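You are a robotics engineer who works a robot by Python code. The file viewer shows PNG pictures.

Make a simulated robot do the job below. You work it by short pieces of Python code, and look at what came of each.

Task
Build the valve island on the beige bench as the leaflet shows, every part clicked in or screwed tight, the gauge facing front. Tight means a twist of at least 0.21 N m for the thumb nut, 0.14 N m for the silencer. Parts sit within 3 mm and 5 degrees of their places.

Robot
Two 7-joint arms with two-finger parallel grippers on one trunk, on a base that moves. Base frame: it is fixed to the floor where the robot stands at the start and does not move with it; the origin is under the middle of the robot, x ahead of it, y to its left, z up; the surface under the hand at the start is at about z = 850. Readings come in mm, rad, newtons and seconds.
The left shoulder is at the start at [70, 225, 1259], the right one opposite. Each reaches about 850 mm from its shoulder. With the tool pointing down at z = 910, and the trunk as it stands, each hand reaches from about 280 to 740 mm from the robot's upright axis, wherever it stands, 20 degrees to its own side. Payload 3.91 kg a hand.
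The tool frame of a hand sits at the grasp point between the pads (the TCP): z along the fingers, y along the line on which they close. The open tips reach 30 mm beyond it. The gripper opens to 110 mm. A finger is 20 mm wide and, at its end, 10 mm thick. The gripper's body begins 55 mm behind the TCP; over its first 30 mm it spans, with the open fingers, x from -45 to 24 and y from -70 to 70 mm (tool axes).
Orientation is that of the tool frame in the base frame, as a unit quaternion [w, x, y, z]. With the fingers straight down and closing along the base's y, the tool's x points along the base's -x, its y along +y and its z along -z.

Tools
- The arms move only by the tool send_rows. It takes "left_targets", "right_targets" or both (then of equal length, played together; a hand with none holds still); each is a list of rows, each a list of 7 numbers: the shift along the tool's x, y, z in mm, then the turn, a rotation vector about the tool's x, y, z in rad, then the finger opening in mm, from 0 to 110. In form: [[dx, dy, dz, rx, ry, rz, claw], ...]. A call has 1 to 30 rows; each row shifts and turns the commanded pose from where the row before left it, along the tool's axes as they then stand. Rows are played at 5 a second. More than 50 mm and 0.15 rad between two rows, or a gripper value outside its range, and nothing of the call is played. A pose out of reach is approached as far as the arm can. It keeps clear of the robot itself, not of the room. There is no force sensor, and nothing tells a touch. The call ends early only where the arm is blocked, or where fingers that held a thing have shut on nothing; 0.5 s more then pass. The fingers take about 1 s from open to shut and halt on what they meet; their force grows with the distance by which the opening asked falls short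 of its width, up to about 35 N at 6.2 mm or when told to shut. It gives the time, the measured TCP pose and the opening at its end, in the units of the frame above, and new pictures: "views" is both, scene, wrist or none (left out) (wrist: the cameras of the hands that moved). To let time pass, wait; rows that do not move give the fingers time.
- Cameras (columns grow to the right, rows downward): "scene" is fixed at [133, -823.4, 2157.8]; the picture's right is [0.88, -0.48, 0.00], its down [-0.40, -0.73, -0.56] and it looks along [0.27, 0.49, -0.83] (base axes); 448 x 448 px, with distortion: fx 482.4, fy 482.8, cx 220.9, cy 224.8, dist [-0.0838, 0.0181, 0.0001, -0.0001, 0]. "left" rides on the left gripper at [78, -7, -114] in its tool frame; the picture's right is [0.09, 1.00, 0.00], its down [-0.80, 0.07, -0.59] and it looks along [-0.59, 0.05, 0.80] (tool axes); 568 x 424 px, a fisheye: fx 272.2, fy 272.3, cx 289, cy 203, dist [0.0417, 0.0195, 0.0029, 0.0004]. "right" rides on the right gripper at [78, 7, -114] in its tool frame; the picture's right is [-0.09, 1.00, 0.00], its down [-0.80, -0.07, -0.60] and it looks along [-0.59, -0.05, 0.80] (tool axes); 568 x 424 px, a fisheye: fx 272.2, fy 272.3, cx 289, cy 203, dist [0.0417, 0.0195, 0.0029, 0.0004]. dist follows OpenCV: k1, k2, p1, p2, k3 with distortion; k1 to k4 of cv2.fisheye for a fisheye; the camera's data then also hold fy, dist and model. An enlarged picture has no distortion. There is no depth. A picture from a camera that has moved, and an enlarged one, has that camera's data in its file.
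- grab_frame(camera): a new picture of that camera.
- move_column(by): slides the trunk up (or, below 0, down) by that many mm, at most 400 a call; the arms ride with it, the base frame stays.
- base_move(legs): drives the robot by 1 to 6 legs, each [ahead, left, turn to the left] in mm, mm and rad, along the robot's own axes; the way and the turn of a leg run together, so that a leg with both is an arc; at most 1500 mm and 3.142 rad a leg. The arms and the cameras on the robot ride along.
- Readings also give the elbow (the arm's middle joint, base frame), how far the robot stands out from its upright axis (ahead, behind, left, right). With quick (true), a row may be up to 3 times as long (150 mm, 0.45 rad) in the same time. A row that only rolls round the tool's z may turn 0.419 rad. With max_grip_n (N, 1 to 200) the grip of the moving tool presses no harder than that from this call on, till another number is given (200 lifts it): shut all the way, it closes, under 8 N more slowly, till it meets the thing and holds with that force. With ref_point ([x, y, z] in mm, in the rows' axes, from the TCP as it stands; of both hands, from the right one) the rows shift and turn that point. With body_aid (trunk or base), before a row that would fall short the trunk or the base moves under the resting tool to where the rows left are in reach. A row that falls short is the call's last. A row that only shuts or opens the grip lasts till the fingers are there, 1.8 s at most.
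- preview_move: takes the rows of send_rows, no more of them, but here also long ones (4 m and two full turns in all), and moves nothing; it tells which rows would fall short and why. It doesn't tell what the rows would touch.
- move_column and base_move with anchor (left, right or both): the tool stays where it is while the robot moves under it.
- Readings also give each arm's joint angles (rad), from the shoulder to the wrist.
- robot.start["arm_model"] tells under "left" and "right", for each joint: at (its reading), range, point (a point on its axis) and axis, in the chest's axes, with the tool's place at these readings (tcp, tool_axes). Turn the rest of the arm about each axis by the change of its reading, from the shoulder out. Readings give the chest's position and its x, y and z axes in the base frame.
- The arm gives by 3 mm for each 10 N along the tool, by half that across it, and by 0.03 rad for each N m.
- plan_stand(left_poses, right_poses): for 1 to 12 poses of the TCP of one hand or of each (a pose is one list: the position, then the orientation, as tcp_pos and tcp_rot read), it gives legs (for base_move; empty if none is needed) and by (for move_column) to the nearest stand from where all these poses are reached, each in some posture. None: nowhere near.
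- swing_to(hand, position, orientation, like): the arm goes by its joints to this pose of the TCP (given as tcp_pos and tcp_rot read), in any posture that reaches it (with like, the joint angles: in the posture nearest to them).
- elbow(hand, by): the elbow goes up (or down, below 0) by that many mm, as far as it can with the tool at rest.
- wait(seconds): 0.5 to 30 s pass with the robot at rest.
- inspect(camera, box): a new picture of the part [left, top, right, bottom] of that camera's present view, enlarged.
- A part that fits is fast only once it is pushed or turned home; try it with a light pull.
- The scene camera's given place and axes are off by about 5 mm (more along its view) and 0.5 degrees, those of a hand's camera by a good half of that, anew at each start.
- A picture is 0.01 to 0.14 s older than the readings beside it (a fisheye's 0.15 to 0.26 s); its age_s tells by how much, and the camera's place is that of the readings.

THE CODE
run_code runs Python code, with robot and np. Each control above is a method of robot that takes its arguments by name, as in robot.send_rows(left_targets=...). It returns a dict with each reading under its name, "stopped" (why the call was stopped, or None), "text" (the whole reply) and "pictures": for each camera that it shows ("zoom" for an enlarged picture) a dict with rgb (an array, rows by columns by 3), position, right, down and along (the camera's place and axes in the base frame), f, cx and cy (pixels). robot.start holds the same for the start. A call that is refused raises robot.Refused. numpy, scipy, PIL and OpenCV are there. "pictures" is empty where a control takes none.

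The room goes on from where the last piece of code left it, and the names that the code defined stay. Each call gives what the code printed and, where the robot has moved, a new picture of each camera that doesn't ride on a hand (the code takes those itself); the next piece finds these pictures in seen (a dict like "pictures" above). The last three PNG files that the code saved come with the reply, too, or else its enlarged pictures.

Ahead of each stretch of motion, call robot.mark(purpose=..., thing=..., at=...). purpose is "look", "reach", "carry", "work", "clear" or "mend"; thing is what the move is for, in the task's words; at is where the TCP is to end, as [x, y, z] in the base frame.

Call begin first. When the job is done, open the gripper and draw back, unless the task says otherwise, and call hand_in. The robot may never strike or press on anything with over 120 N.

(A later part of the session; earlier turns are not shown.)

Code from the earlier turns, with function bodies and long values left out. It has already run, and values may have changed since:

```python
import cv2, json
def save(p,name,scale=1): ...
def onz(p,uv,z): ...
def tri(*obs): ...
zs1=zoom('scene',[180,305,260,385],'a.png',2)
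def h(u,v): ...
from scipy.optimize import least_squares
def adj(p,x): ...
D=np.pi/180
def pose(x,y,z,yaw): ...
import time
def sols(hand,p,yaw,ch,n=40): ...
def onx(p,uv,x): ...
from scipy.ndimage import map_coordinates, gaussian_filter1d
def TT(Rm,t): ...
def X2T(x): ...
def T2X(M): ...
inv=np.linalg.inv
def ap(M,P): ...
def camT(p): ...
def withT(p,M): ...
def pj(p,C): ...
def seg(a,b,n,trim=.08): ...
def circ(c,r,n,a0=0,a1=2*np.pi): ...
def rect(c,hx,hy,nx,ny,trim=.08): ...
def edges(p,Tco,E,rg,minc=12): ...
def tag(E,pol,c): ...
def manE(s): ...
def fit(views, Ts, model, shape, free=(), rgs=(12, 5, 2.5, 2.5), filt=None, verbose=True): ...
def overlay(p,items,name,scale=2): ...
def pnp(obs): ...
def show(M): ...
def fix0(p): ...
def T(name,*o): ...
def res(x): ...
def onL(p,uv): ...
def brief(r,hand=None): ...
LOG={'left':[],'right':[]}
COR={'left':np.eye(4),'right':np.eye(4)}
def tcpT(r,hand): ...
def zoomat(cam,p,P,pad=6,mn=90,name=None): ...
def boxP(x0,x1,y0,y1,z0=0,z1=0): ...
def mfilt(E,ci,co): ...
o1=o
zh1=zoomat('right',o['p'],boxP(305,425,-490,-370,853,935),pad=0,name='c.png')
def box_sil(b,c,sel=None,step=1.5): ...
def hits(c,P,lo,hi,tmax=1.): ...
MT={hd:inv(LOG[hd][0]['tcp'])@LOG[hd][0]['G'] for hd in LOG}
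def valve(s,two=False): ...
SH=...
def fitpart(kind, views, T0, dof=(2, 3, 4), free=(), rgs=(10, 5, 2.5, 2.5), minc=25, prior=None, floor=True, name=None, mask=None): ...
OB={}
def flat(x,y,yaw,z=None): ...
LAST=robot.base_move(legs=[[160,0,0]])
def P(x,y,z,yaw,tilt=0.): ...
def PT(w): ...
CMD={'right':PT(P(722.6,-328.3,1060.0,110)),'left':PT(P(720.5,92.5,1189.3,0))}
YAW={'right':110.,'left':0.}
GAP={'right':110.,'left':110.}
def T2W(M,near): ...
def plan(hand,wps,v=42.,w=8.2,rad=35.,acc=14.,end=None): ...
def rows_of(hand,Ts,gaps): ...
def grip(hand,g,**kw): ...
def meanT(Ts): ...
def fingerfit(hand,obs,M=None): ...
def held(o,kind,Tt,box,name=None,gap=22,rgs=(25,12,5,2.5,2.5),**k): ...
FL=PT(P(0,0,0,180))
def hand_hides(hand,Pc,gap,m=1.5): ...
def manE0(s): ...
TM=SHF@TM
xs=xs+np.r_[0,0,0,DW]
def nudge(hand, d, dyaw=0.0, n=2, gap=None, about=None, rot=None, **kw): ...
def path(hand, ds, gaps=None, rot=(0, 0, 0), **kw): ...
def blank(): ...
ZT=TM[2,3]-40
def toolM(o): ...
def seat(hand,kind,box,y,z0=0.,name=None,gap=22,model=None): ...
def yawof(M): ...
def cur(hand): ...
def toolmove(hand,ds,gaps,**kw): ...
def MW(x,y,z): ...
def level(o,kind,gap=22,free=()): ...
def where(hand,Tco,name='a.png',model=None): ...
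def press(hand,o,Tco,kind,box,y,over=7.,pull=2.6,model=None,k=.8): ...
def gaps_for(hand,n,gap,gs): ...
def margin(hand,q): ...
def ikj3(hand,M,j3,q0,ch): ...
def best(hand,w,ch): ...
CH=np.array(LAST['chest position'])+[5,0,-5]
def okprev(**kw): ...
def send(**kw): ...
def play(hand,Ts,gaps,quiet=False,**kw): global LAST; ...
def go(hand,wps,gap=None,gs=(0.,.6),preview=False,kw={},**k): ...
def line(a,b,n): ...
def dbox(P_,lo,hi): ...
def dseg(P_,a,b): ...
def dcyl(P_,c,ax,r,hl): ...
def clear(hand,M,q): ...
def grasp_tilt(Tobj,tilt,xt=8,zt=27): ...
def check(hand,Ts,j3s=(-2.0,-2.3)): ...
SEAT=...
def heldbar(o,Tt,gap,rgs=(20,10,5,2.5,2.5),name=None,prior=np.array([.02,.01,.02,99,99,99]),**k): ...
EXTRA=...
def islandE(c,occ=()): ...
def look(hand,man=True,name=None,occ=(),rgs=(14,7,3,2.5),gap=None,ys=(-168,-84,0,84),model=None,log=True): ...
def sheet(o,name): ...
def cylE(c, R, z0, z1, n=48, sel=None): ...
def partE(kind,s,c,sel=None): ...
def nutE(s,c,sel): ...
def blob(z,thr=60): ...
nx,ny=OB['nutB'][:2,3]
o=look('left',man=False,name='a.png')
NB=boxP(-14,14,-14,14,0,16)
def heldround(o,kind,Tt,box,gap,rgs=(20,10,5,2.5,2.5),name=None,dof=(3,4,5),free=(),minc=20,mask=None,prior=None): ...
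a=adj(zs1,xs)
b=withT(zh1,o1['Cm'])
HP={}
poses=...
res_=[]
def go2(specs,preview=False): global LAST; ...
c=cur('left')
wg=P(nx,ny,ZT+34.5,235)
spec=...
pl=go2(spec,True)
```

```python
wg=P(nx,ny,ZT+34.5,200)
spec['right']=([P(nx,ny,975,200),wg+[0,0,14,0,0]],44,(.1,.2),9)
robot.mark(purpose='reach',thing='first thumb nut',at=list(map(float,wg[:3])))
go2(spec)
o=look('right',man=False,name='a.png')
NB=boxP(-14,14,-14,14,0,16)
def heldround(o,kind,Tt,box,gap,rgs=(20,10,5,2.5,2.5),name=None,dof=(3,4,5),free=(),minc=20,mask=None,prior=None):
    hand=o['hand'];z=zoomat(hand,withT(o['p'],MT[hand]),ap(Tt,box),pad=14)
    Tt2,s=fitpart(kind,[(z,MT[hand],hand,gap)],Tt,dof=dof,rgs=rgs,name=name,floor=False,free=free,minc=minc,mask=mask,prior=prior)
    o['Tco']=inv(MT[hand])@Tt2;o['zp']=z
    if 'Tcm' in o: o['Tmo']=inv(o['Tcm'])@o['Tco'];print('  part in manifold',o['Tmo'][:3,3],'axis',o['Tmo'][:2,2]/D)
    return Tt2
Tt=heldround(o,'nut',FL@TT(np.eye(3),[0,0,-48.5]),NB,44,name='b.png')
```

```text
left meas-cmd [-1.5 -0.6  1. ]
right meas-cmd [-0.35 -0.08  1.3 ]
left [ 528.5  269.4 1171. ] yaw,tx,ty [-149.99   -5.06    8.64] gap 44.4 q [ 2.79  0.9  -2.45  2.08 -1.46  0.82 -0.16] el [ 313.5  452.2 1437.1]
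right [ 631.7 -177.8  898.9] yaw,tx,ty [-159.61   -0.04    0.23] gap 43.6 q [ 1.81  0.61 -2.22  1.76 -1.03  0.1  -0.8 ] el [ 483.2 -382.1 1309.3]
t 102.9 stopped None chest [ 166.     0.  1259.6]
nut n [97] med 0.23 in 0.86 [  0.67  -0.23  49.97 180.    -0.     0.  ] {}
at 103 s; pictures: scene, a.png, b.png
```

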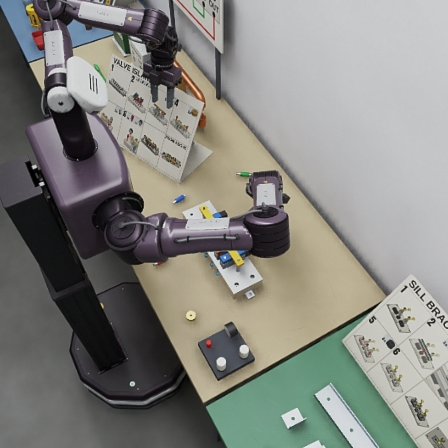

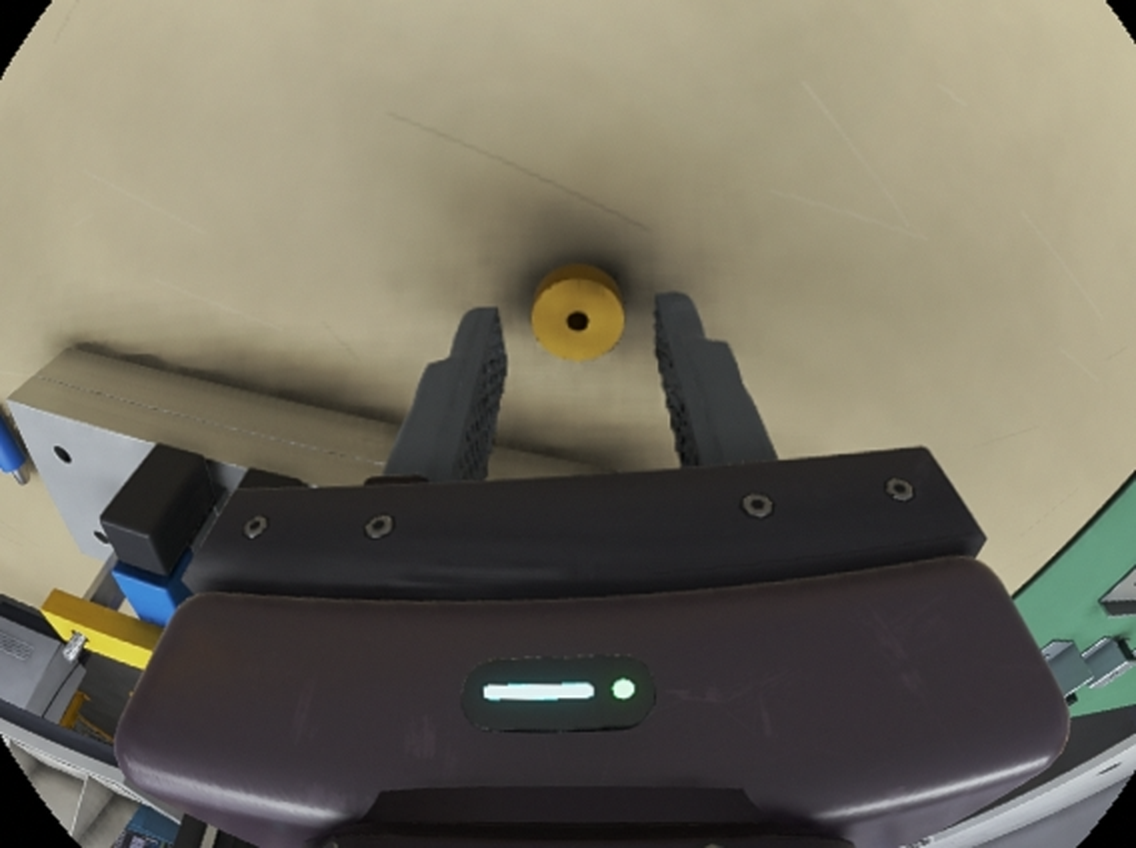

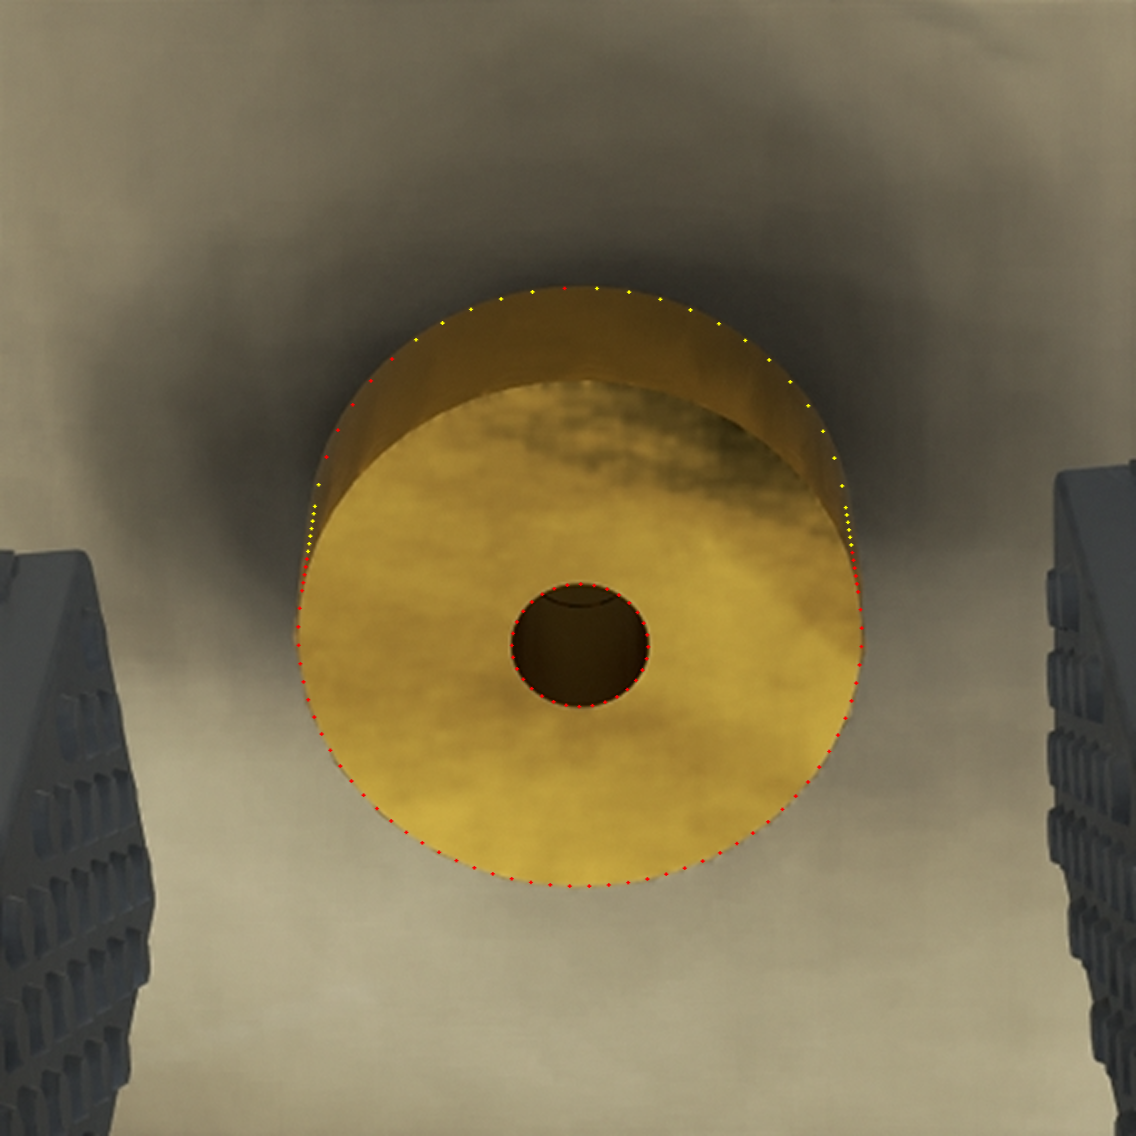

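```python
toolmove('right',[[.4,-.2,8],[.4,-.2,14.5],[.4,-.2,14.5],[.4,-.2,14.5]],[44,44,44,0],max_grip_n=20)
t=MW(0,106,67+3+35);wp=P(*t,348);c=cur('right')
robot.mark(purpose='carry',thing='first thumb nut',at=list(map(float,t)))
go('right',[P(c[0]-5,c[1]+10,1000,235),wp+[0,0,22,-8,0],wp],rad=30,w=8.4)
o=look('right',name='a.png',occ=[([-15,91,70],[15,121,88])],ys=(-84,0,84));sheet(o,'c.png')
Tt=heldround(o,'nut',FL@TT(np.eye(3),[0,0,-35]),NB,27,name='b.png')
print(LAST["right joints allow a turn about the tool's z of"])
```

```text
right [ 632.6 -179.3  884.5] yaw,tx,ty [-159.61   -0.02    0.11] gap 26.9 q [ 1.77  0.6  -2.23  1.74 -1.01  0.08 -0.81] el [ 487.3 -378.5 1300.5]
t 106.4 stopped None chest [ 166.1    0.2 1259.6]
  rows 4 meas-cmd [ 0.24 -1.91  1.4 ] [ 0.02 -0.11 -0.39]
right [514.4 -26.5 994.2] yaw,tx,ty [-11.82  -0.33   0.15] gap 26.9 q [ 2.18  0.2  -2.14  2.12 -0.91  0.3  -2.66] el [ 482.2 -268.9 1419.2]
t 111.5 stopped None chest [ 166.     3.1 1259.7]
  rows 21 meas-cmd [ 1.  -1.7  0.1] [ 0.35  0.08 -0.18]
island n 860 med 0.26 in 0.87 seen [ 515.23 -132.58  888.5    -0.01   -0.14    0.47] tool-cmd [ 0.77 -0.39  0.82]
nut n [78] med 0.27 in 0.96 [  0.9    0.04  34.71 180.    -0.     0.  ] {}
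  part in manifold [ -0.28 105.68  71.11] axis [0.29 0.25]
[5.76, -0.349]
at 112 s; pictures: scene, a.png, c.png, b.png
```

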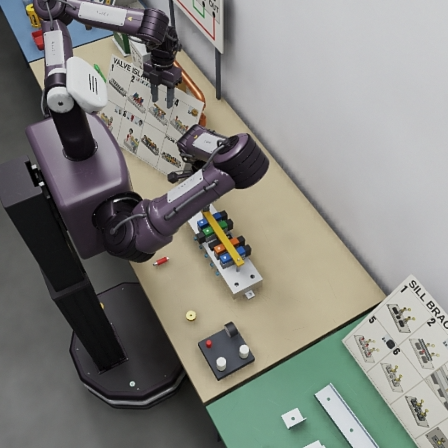

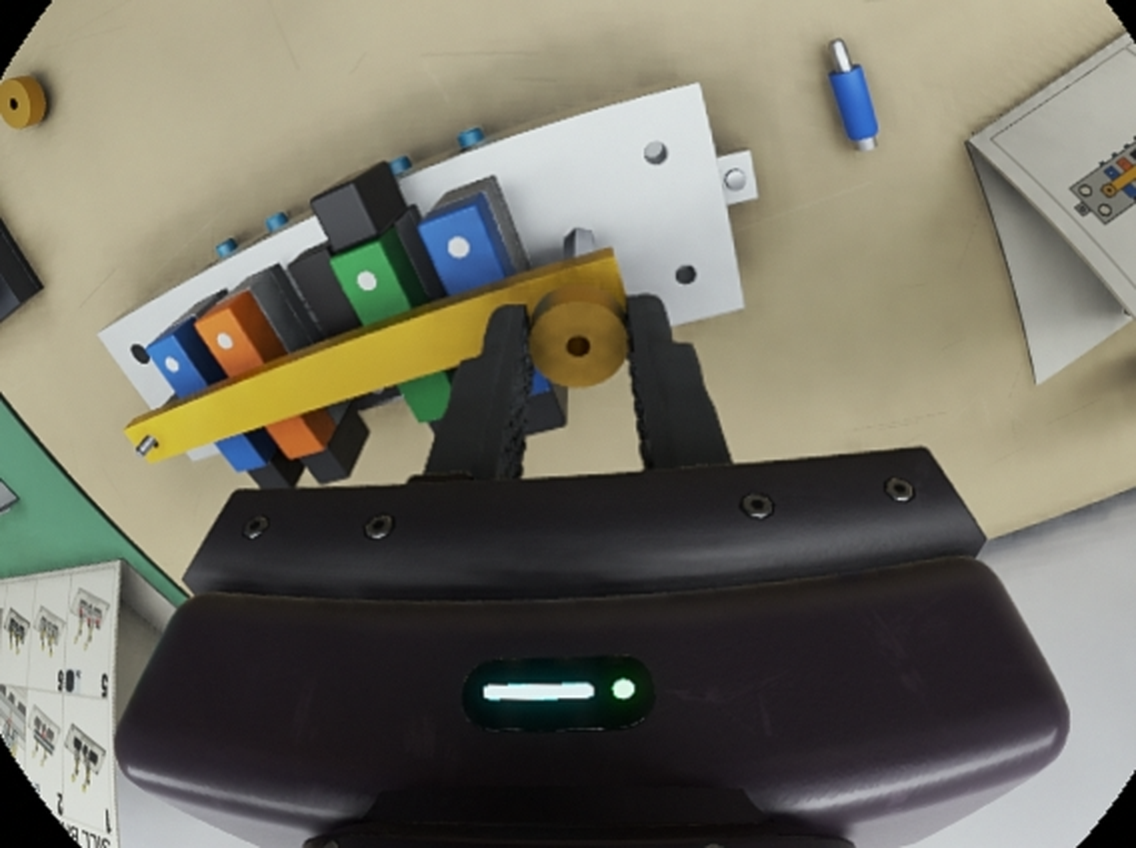

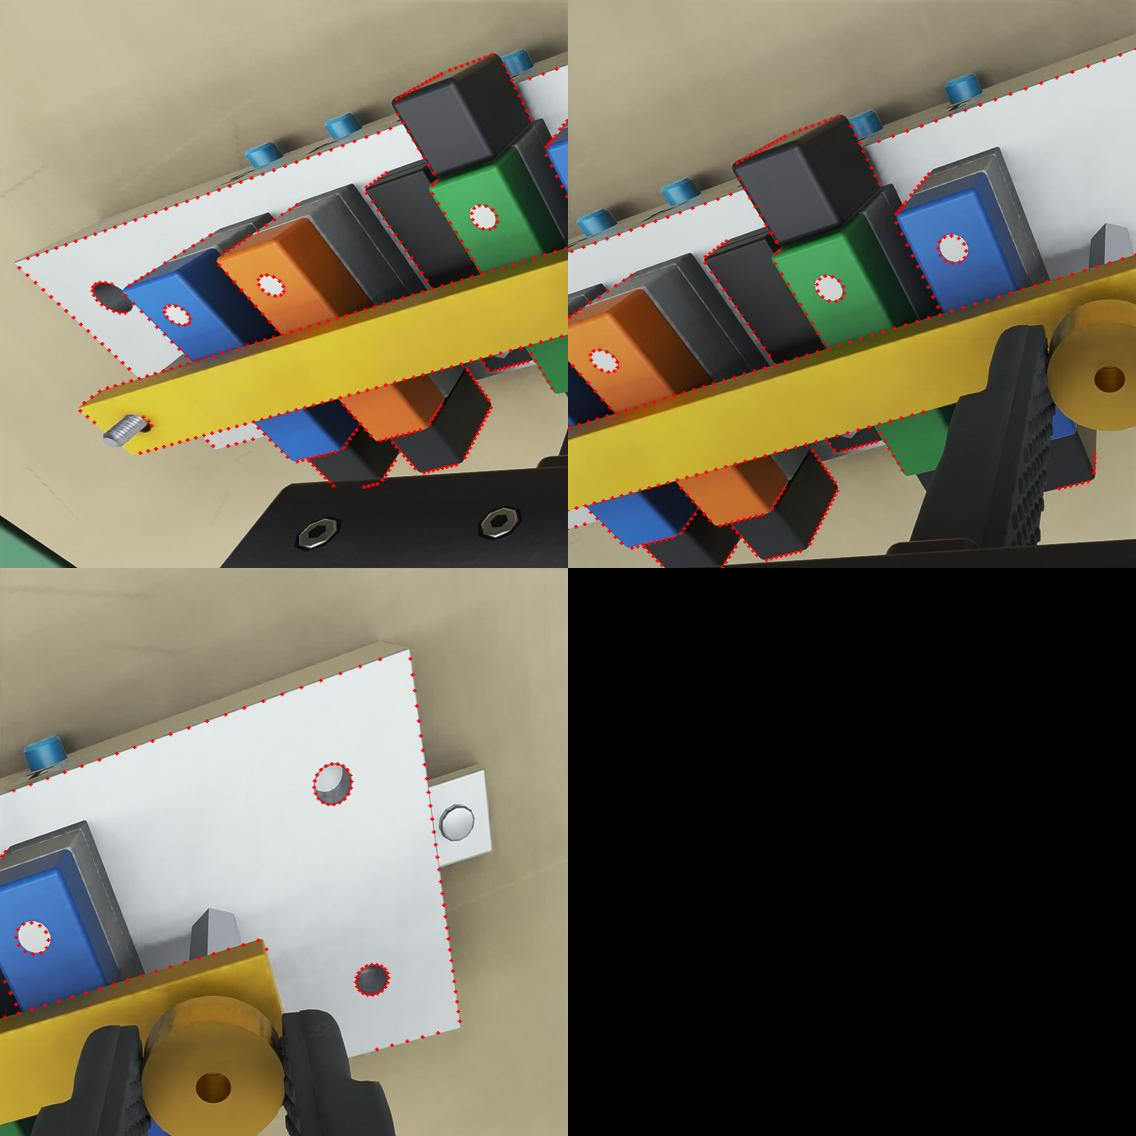

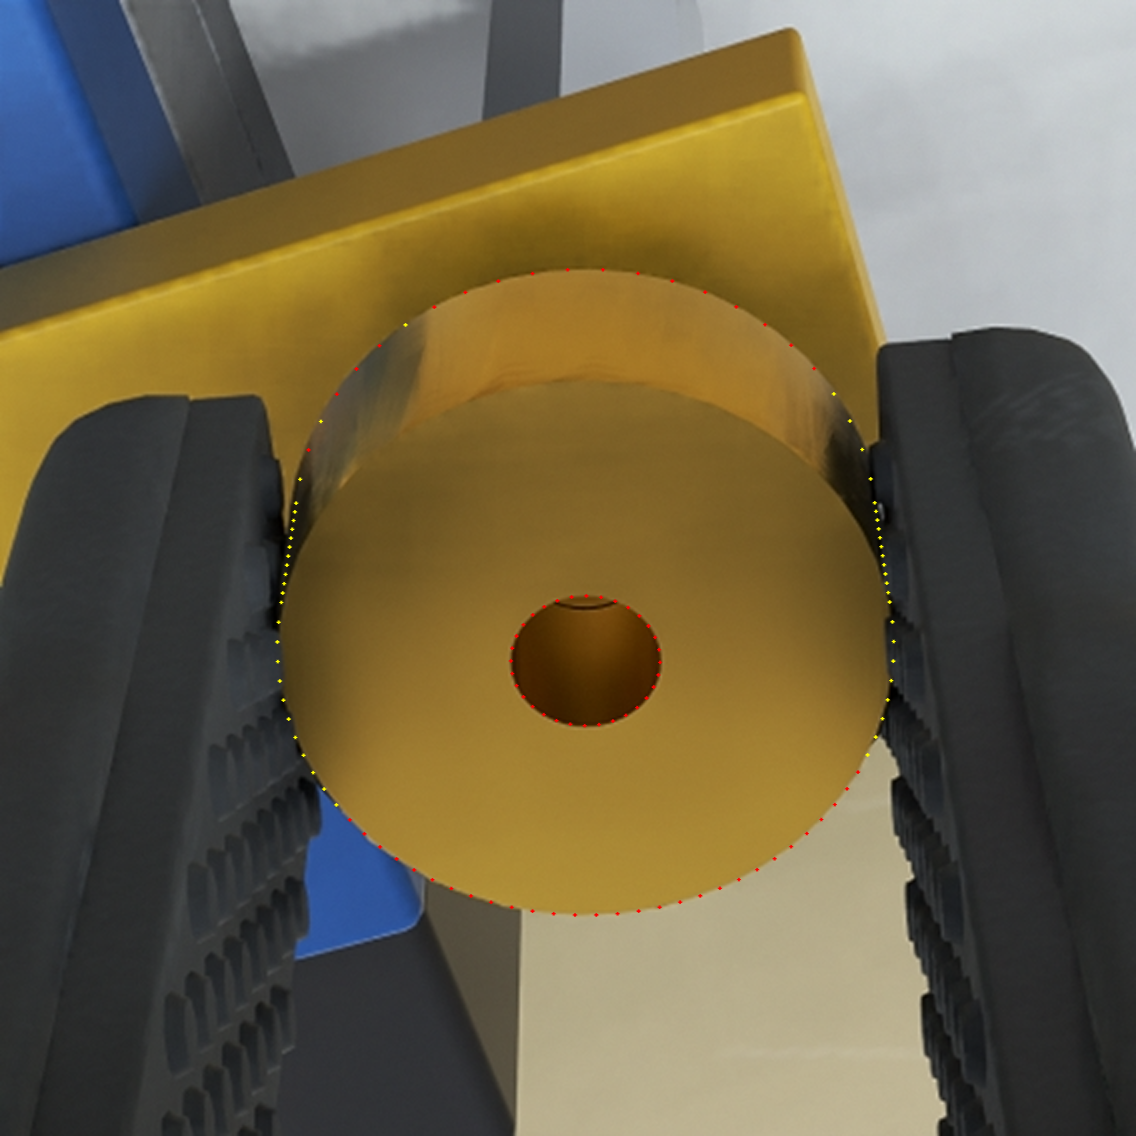

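```python
robot.mark(purpose='work',thing='first thumb nut',at=list(map(float,MW(0,106,92))))
path('right',[[.4,.2,-2],[.4,.2,-4.5],[.4,.2,-7],[.4,.2,-9]])
def nutlook(y,Tt,gap=27,name='a.png',rgs=(10,5,2.5,2.5)):
    o=look('right',occ=[([-15,y-15,57],[15,y+15,86])],ys=(-84,0,84) if y>0 else(-168,-84,0))
    Tt=heldround(o,'nut',Tt,NB,gap,rgs=rgs);save(o['zp'],name);o['yaw']=T2W(TM@toolM(o),YAW['right'])[3];print('  yaw-cmd',round(o['yaw']-YAW['right'],2));return o,Tt
o,Tt=nutlook(106,Tt)
```

```text
right [514.7 -24.4 985.8] yaw,tx,ty [-11.93  -0.33   0.15] gap 26.9 q [ 2.16  0.19 -2.15  2.11 -0.91  0.28 -2.65] el [ 485.7 -266.3 1414.6]
t 112.5 stopped None chest [ 166.1    3.  1259.7]
  rows 4 meas-cmd [0.9 0.2 0.7] [ 0.35  0.08 -0.07]
island n 817 med 0.25 in 0.88 seen [ 514.56 -130.52  887.17    0.03   -0.13    0.43] tool-cmd [ 0.59 -0.5   3.37]
nut n [80] med 0.31 in 0.95 [  0.83   0.02  34.87 180.    -0.     0.  ] {}
  part in manifold [ -0.   105.74  64.5 ] axis [0.31 0.25]
  yaw-cmd -0.1
at 113 s; pictures: scene, a.png
```

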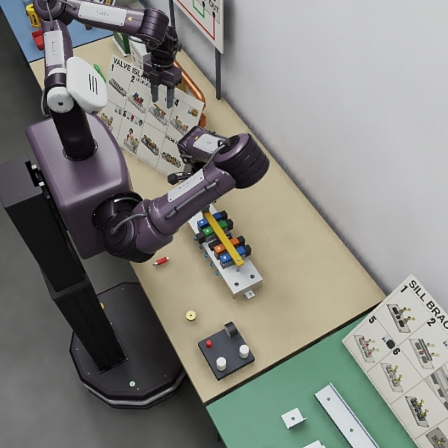

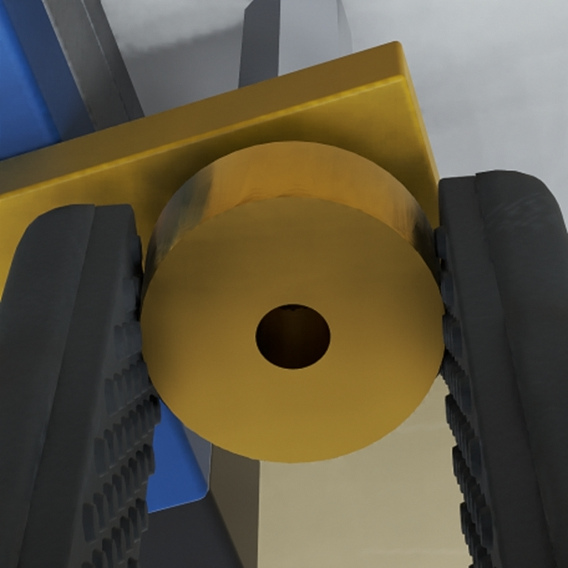

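```python
o,Tt=nutlook(106,Tt)
def roll_Ts(c,ang,mx=.415):
    n=int(np.ceil(abs(ang)/mx+.8));w=np.ones(n)
    if n>2: w[0]=w[-1]=.6
    return [c@X2T([0,0,a,0,0,0]) for a in np.cumsum(w)/w.sum()*ang]
Ts=roll_Ts(CMD['right'],5.45);play('right',Ts,[0]*len(Ts))
o,Tt=nutlook(106,Tt);print(YAW)
```

```text
island n 828 med 0.25 in 0.87 seen [ 514.56 -130.52  887.17    0.03   -0.13    0.44] tool-cmd [ 0.6  -0.49  3.36]
nut n [80] med 0.31 in 0.95 [  0.83   0.02  34.87 180.    -0.     0.  ] {}
  part in manifold [ -0.   105.74  64.49] axis [0.31 0.25]
  yaw-cmd -0.1
right [513.6 -24.2 985.7] yaw,tx,ty [35.75  0.22  0.07] gap 26.5 q [ 1.84  0.33 -1.86  2.08 -1.26  0.13  2.68] el [ 513.8 -306.  1332.7]
t 115.7 stopped None chest [ 167.8    4.  1259.7]
  rows 14 meas-cmd [-0.2  0.4  0.6] [-0.22 -0.07 -0.01]
island n 222 med 1.2 in 0.42 seen [ 513.01 -128.84  889.59    0.23   -1.08   -0.42] tool-cmd [ 1.32 -1.9  -1.2 ]
nut n [77] med 0.24 in 0.9 [  1.08   0.04  35.3  180.    -0.     0.  ] {}
  part in manifold [  0.12 103.7   59.53] axis [ 1.12 -0.  ]
  yaw-cmd 0.7
{'right': np.float64(35.7380016537013), 'left': np.float64(-150.0)}
at 116 s; pictures: scene, a.png
```

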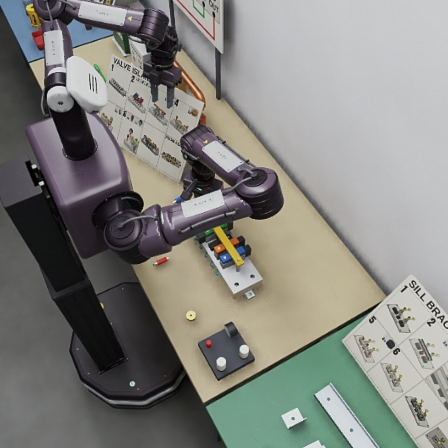

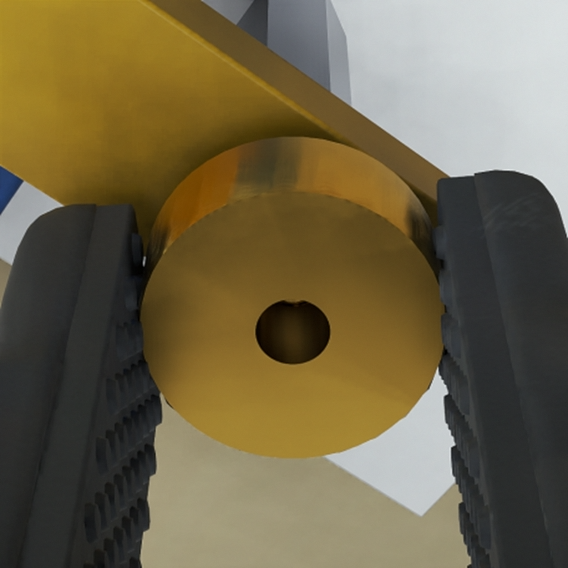

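```python
def look(hand,man=True,name=None,occ=(),ys=(-168,-84,0,84),model=None,log=True,fit_bar=False):
    time.sleep(.35)
    p=robot.grab_frame(camera=hand)['pictures'][hand];G=camT(p);tcp=tcpT(LAST,hand);Cs=[G@COR[hand],tcp@MT[hand]];C=meanT(Cs)
    o=dict(G=G,C=C,p=withT(p,C),tcp=tcp,r=LAST,hand=hand,cmd=CMD[hand].copy());gap=LAST[hand+'_finger_gap']
    if man:
        zs=[zoomat(hand,o['p'],ap(TM,boxP(-55,60,y,y+84,0,46 if -100<y<50 else 0))) for y in ys];zs=[z for z in zs if z is not None]
        T0=inv(C)@TM;bst=None
        for Ci,rgs in((C,(14,7,3,2.5)),(C,(26,14,7,3,2.5)),(CMD[hand]@MT[hand],(20,10,5,2.5,2.5)),(Cs[0],(20,10,5,2.5,2.5)),(Cs[1],(20,10,5,2.5,2.5))):
            Tc=inv(Ci)@TM
            for rg in rgs:
                E=islandE(inv(Tc)[:3,3],occ);E=E[~hand_hides(hand,ap(Tc,E[:,:3]),gap,2.5)];ob=[]
                for z in zs:
                    ok,q,n,ci,co=edges(z,Tc,E,rg);ob.append((z,E[ok,:3],q[ok],n[ok]))
                def res(x):
                    Tn=Tc@X2T(x);return np.concatenate([((pj(z,ap(Tn,e))-q)*n).sum(1) for z,e,q,n in ob]+[np.tile(T2X(inv(T0)@Tn)/np.array([.004]*3+[1.5]*3)*.1,20)])
                r=least_squares(res,np.zeros(6),loss='cauchy',f_scale=max(.5,rg/5),x_scale=[.01]*3+[1]*3,max_nfev=20);Tc=Tc@X2T(r.x)
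            f=r.fun[:-120];sc=(abs(f)<1).sum()
            if bst is None or sc>bst[0]:bst=(sc,Tc,f,E)
            if (abs(f)<1).mean()>.8:break
        _,Tc,f,E=bst;o.update(Tcm=Tc,zs=zs,Cm=TM@inv(Tc),E=E)
        print('island n',len(f),'med',np.median(abs(f)).round(2),'in',(abs(f)<1).mean().round(2),'seen',show(C@Tc),'tool-cmd',ap(TM,toolM(o)[:3,3])-CMD[hand][:3,3])
        if log: LOG[hand].append({k:o[k] for k in('G','tcp','cmd','Tcm','hand')})
    if name: save(p,name,2)
    return o
LOG['right'].pop()
o,Tt=nutlook(106,Tt);sheet(o,'b.png')
```

```text
island n 255 med 0.86 in 0.53 seen [ 509.19 -128.3   889.25   -0.08   -0.22   -0.48] tool-cmd [ 3.61 -2.93 -0.27]
nut n [77] med 0.21 in 0.9 [  1.05   0.02  35.41 180.    -0.     0.  ] {}
  part in manifold [  2.98 102.85  60.32] axis [ 0.26 -0.32]
  yaw-cmd 0.77
at 116 s; pictures: a.png, b.png
```

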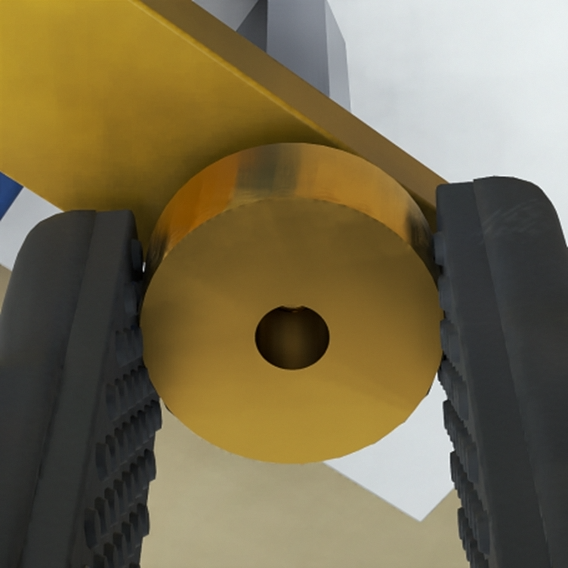

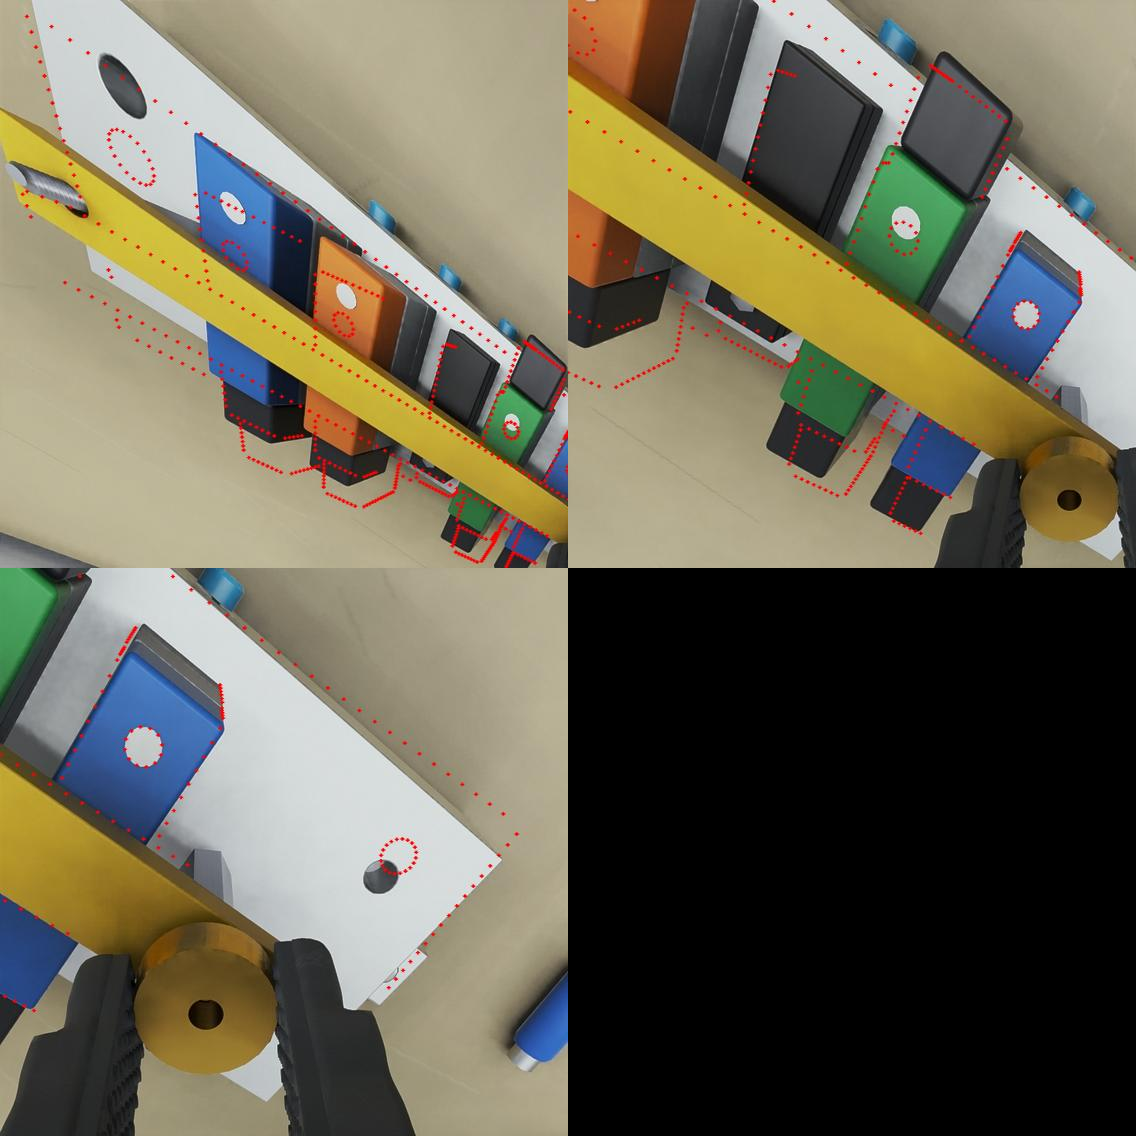

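```python
LOG['right'].pop()
LAST=robot.wait(seconds=.5);brief(LAST,'right')
o,Tt=nutlook(106,Tt)
```

```text
right [513.7 -24.1 985.7] yaw,tx,ty [35.53  0.04  0.25] gap 26.5 q [ 1.84  0.33 -1.86  2.07 -1.26  0.13  2.68] el [ 514.6 -303.4 1331.1]
t 116.2 stopped None chest [ 167.7    4.  1259.7]
island n 789 med 0.28 in 0.86 seen [ 513.08 -130.79  889.41   -0.08    0.04    0.32] tool-cmd [ 0.21 -0.21  0.26]
nut n [79] med 0.2 in 0.89 [  1.07   0.03  35.4  180.    -0.     0.  ] {}
  part in manifold [ -0.45 105.49  60.87] axis [ 0.27 -0.16]
  yaw-cmd -0.26
at 116 s; pictures: scene, a.png
```

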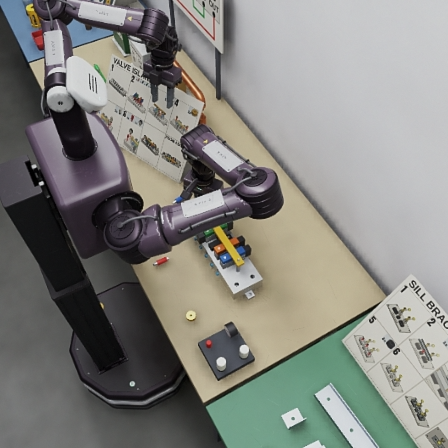

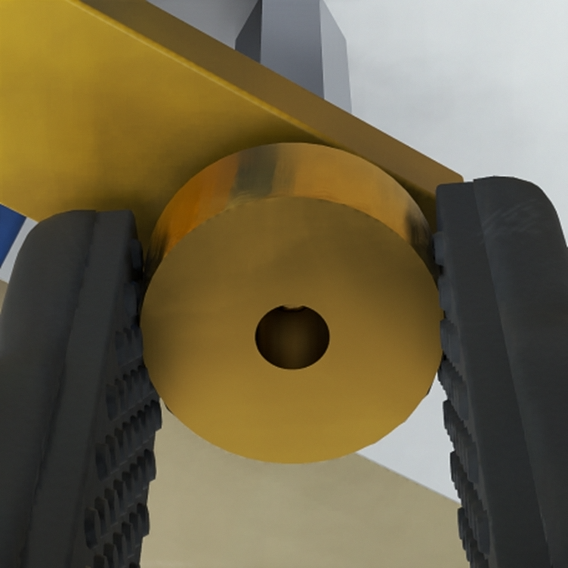

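```python
_play=play
def play(hand,Ts,gaps,settle=1,**kw): return _play(hand,list(Ts)+[Ts[-1]]*settle,list(gaps)+[gaps[-1]]*settle,**kw)
def rewind(dz,ang=5.45,op=37,center=None,**kw):
    c=CMD['right'];c2=c.copy();c2[2,3]-=dz
    if center is not None:c2[:2,3]=center[:2]
    Ts=[c,c2]+roll_Ts(c2,-ang);return play('right',Ts,[op]*len(Ts),**kw)
def stroke(dz=1.,ang=5.45,**kw):
    c=CMD['right'];c2=c.copy();c2[2,3]-=dz
    Ts=[c,c2]+roll_Ts(c2,ang);return play('right',Ts,[0]*len(Ts),**kw)
rewind(1.5)
Tt[2,3]-=1.5;Tt[:2,3]=0;o,Tt=nutlook(106,Tt,37,rgs=(20,10,5,2.5,2.5))
stroke(1.2)
o,Tt=nutlook(106,Tt,name='b.png')
```

```text
right [514.2 -26.5 984.5] yaw,tx,ty [-11.82  -0.13  -0.1 ] gap 36.6 q [ 2.37  0.02 -2.36  2.14 -0.56  0.35 -2.54] el [ 450.6 -214.8 1462.7]
t 120.3 stopped None chest [ 166.7    2.  1258.6]
  rows 17 meas-cmd [ 0.4 -1.9  0.9] [ 0.1  -0.13 -0.18]
island n 771 med 0.23 in 0.87 seen [ 514.88 -131.4   889.16   -0.08   -0.08    1.09] tool-cmd [ 1.07 -1.78  0.42]
nut n [115] med 0.31 in 0.77 [  2.17   1.36  34.31 180.    -0.     0.  ] {}
  part in manifold [ -0.37 106.19  60.61] axis [0.03 0.06]
  yaw-cmd -0.73
right [514.2 -24.1 981.4] yaw,tx,ty [35.53 -0.1   0.33] gap 26.9 q [ 1.87  0.32 -1.89  2.07 -1.24  0.14  2.69] el [ 509.7 -299.4 1339.3]
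t 125.1 stopped None chest [ 166.3    2.3 1258.6]
  rows 17 meas-cmd [ 0.4  0.5 -1. ] [-0.11  0.33  0.21]
island n 971 med 0.29 in 0.84 seen [ 513.12 -130.98  888.18    0.08   -0.12   -0.08] tool-cmd [0.53 0.28 0.96]
nut n [77] med 0.19 in 0.95 [  1.29   0.02  34.47 180.    -0.     0.  ] {}
  part in manifold [ -0.38 105.68  59.81] axis [0.42 0.11]
  yaw-cmd 0.1
at 125 s; pictures: scene, a.png, b.png
```

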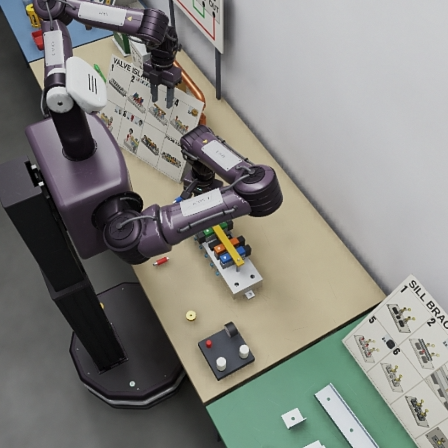

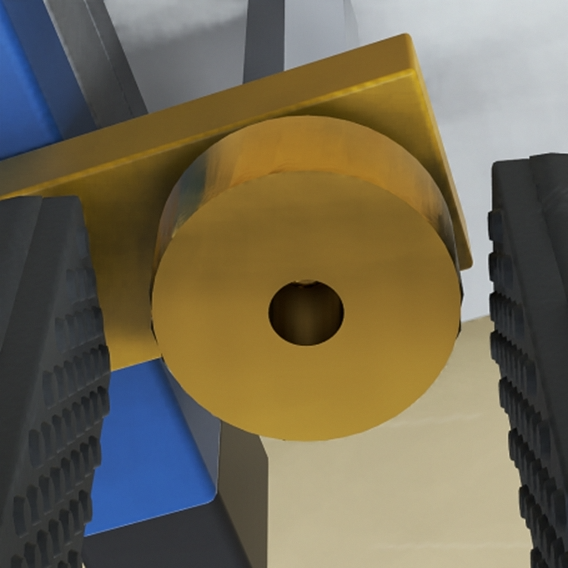

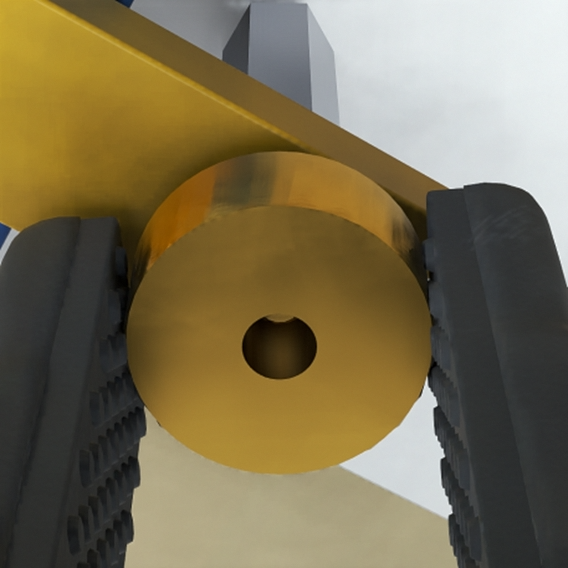

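```python
for i in range(2):
    rewind(.1,settle=0,quiet=True)
    stroke(.9,settle=2)
    o,Tt=nutlook(106,Tt)
    if o['yaw']-YAW['right']>.45: break
```

```text
right [514.6 -24.6 981.8] yaw,tx,ty [35.75  0.    0.  ] gap 26.7 q [ 1.89  0.31 -1.91  2.08 -1.21  0.14  2.69] el [ 512.5 -296.1 1341.5]
t 134.7 stopped None chest [ 167.1    2.  1258.8]
  rows 18 meas-cmd [ 0.8 -0.   0.4] [ 0.    0.   -0.01]
island n 974 med 0.28 in 0.83 seen [ 513.79 -130.96  888.91    0.03   -0.09    0.05] tool-cmd [0.21 0.12 0.88]
nut n [75] med 0.24 in 0.95 [  1.09   0.03  34.18 180.    -0.     0.  ] {}
  part in manifold [ -0.34 105.72  59.  ] axis [ 0.08 -0.03]
  yaw-cmd 0.23
right [512.9 -24.3 981.4] yaw,tx,ty [35.64 -0.07  0.22] gap 26.3 q [ 1.85  0.32 -1.88  2.07 -1.25  0.13  2.68] el [ 514.5 -302.3 1334.8]
t 143.8 stopped None chest [ 166.4    2.5 1258.8]
  rows 18 meas-cmd [-0.9  0.3  1. ] [-0.07  0.22  0.1 ]
island n 965 med 0.28 in 0.83 seen [ 513.57 -130.37  889.03    0.07   -0.08    0.23] tool-cmd [-0.3  -0.21  0.85]
nut n [78] med 0.22 in 0.95 [  0.44   0.06  33.95 180.    -0.     0.  ] {}
  part in manifold [ -0.45 105.72  58.21] axis [0.27 0.1 ]
  yaw-cmd -0.1
at 144 s; pictures: scene, a.png
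```

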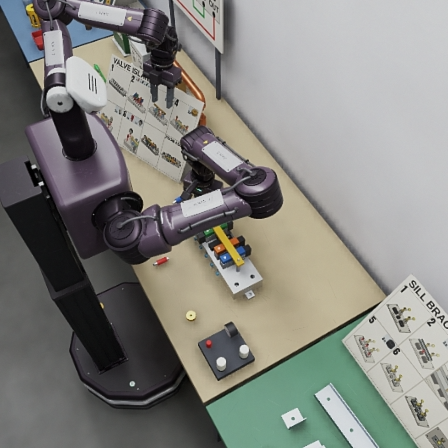

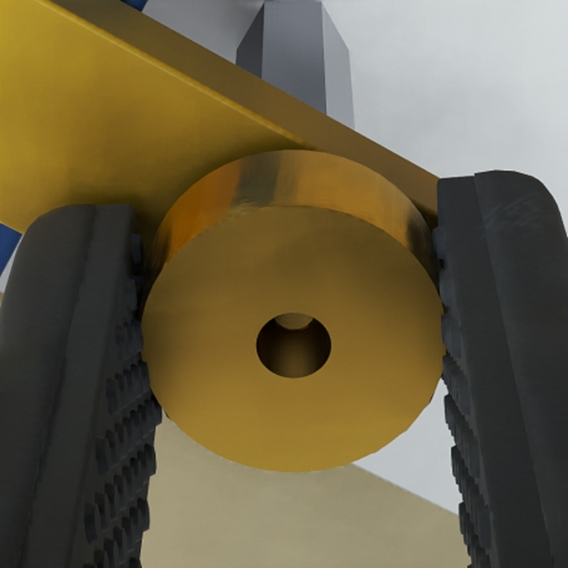

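```python
def turn(ang,**kw):
    Ts=roll_Ts(CMD['right'],ang);return play('right',Ts,[0]*len(Ts),settle=2,**kw)
rewind(.1,settle=0,quiet=True)
stroke(.3,2.2,settle=2);o,Tt=nutlook(106,Tt)
for i in range(3):
    if o['yaw']-YAW['right']>.45: break
    turn(1.08);o,Tt=nutlook(106,Tt)
```

```text
right [513.  -25.1 979.6] yaw,tx,ty [-138.16   -0.08    0.21] gap 27.3 q [ 2.12  0.2  -2.14  2.11 -0.93  0.26 -0.46] el [ 491.9 -267.  1406.4]
t 151.3 stopped None chest [ 165.6    2.1 1258. ]
  rows 11 meas-cmd [-0.8 -0.5 -0.4] [ 0.08 -0.21  0.11]
island n 377 med 0.28 in 0.81 seen [ 513.37 -131.16  889.     -0.26    0.13    0.29] tool-cmd [-0.5  -0.84  0.39]
nut n [74] med 0.21 in 0.93 [  0.79  -0.    33.14 180.    -0.     0.  ] {}
  part in manifold [  0.44 105.95  58.15] axis [ 0.08 -0.1 ]
  yaw-cmd -0.19
right [513.  -23.7 980.3] yaw,tx,ty [159.96   0.06   0.34] gap 27.3 q [ 2.02  0.26 -2.04  2.1  -1.06  0.21  0.57] el [ 502.3 -282.  1376.6]
t 152.6 stopped None chest [ 166.     2.6 1257.6]
  rows 6 meas-cmd [-0.8  0.9  0.3] [-0.06 -0.34  0.11]
island n 811 med 0.34 in 0.79 seen [ 512.64 -129.82  889.53    0.09    0.24   -0.32] tool-cmd [-0.62 -0.43 -0.24]
nut n [62] med 0.27 in 0.95 [  0.69  -0.    33.34 180.    -0.     0.  ] {}
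  part in manifold [  0.34 105.51  57.32] axis [0.16 0.04]
  yaw-cmd 0.48
at 153 s; pictures: scene, a.png
```

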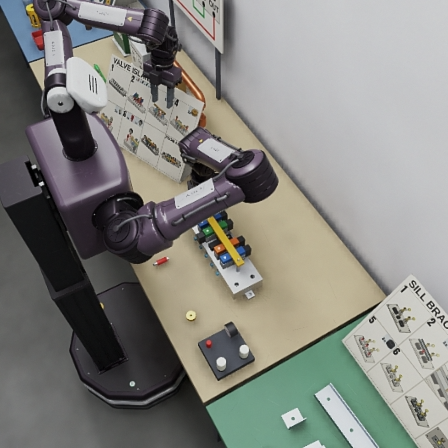

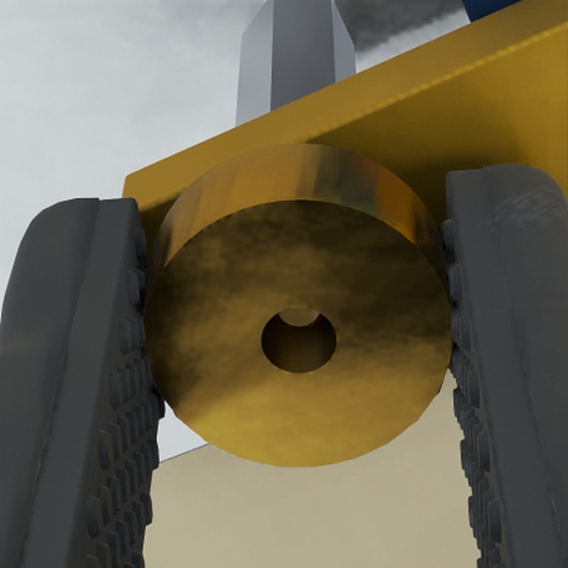

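```python
def facets(o,R,H,a0=100,a1=260,Ns=(16,20,24,28,32,36,48),verbose=False):
    z=o['zp'];Tco=o['Tco'];n=320;E=circ([0,0,H],R,n,a0*D,a1*D);ang=a0*D+(a1-a0)*D*(np.arange(n)+.5)/n
    ok,q,nn,ci,co=edges(z,Tco,E,3,15);ok&=~hand_hides(o['hand'],ap(Tco,E[:,:3]),LAST[o['hand']+'_finger_gap'],.5)
    pp=withT(z,inv(Tco));r=np.array([np.linalg.norm(onz(pp,u,H)[:2]) for u in q[ok]]);a=ang[ok];out=[]
    for N in Ns:
        A=np.stack([a*0+1,np.cos(a),np.sin(a),np.cos(2*a),np.sin(2*a),np.cos(N*a),np.sin(N*a)],1)
        x=least_squares(lambda x:A@x-r,np.linalg.lstsq(A,r,rcond=None)[0],loss='cauchy',f_scale=.03).x
        out.append((N,round(float(np.hypot(*x[5:])),3),round(float(np.arctan2(x[6],x[5])/N/D),2)))
    if verbose:print(ok.sum(),out)
    return max(out,key=lambda t:t[1])
def studtip(o):
    z=o['zp'];Tco=o['Tco'];bs=[]
    for d in np.arange(3.5,11,.02):
        E=circ([0,0,16.2-d],2.0,15,150*D,210*D);uv=pj(z,ap(Tco,E[:,:3]));uv2=pj(z,ap(Tco,E[:,:3]*[1.06,1.06,1]));uv1=pj(z,ap(Tco,E[:,:3]*[.94,.94,1]))
        g=cv2.GaussianBlur(z['rgb'].astype(np.float32).sum(2),(0,0),.8) if not bs else g
        bs.append((float((map_coordinates(g,uv1.T[::-1],order=1)-map_coordinates(g,uv2.T[::-1],order=1)).mean()),d))
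    return max([b for b in bs if b[1]<8.2])
print(facets(o,13.73,16.2,verbose=True),facets(o,3.33,16.2,0,360,Ns=(12,16,20,24,32),verbose=True),studtip(o))
Tb,_=fitpart('bar',[(z,inv(o['Tcm']),'right',27) for z in o['zs'][:2]],SEAT['bar'][1],dof=(2,3,5),floor=False,rgs=(5,2.5))
BAR=SEAT.pop('bar');EXTRA.append(([-12,-121,47],[12,121,57]))
o,Tt=nutlook(106,Tt)
```

```text
266 [(16, 0.003, 3.87), (20, 0.012, -6.03), (24, 0.024, 2.95), (28, 0.007, -2.94), (32, 0.003, -0.8), (36, 0.005, 1.12), (48, 0.014, 0.98)]
278 [(12, 0.001, -7.87), (16, 0.003, 6.81), (20, 0.002, 2.85), (24, 0.001, 7.27), (32, 0.001, 5.53)]
(24, 0.024, 2.95) (16, 0.003, 6.81) (106.84907531738281, np.float64(5.940000000000002))
bar n [257, 154] med 0.14 in 0.95 [ 0.45  0.4  47.14  0.    0.    0.22] {}
island n 611 med 0.47 in 0.73 seen [ 512.6  -129.84  889.44    0.05    0.36   -0.34] tool-cmd [-0.79 -0.48 -0.08]
nut n [61] med 0.29 in 0.95 [  0.73   0.02  33.23 180.    -0.     0.  ] {}
  part in manifold [  0.26 105.46  57.59] axis [0.05 0.  ]
  yaw-cmd 0.5
at 153 s; pictures: a.png
```

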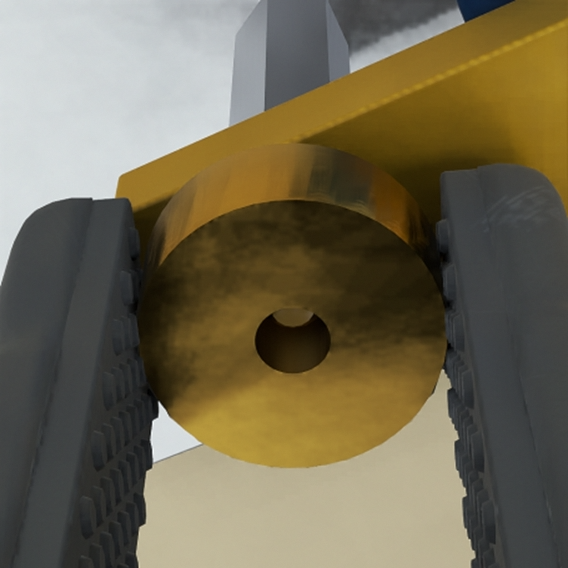

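```python
SEAT['bar']=BAR;EXTRA.pop()
Ns=tuple(range(12,66,2))
print(facets(o,13.73,16.2,Ns=Ns),studtip(o));oprev=o
def turn(ang,**kw):
    Ts=roll_Ts(CMD['right'],ang);return play('right',Ts,[0]*len(Ts),settle=3,**kw)
turn(1.08);o,Tt=nutlook(106,Tt);print(facets(o,13.73,16.2,Ns=Ns),studtip(o))
```

```text
(24, 0.023, 3.08) (107.43634796142578, np.float64(5.940000000000002))
right [514.5 -24.6 981.2] yaw,tx,ty [98.44 -0.17  0.15] gap 26.7 q [ 1.92  0.29 -1.95  2.08 -1.18  0.16  1.61] el [ 509.4 -294.8 1349.7]
t 154.1 stopped None chest [ 165.8    1.7 1258.4]
  rows 7 meas-cmd [ 0.7 -0.   1.2] [-0.17  0.15 -0.25]
island n 372 med 0.22 in 0.91 seen [ 514.17 -129.81  889.58   -0.13   -0.02    0.4 ] tool-cmd [ 0.03 -2.23  0.26]
nut n [79] med 0.2 in 0.94 [ -1.05   0.05  33.36 180.    -0.     0.  ] {}
  part in manifold [  0.11 104.95  57.8 ] axis [0.19 0.07]
  yaw-cmd 0.15
(24, 0.021, -5.39) (124.60831451416016, np.float64(5.8000000000000025))
at 154 s; pictures: scene, a.png
```

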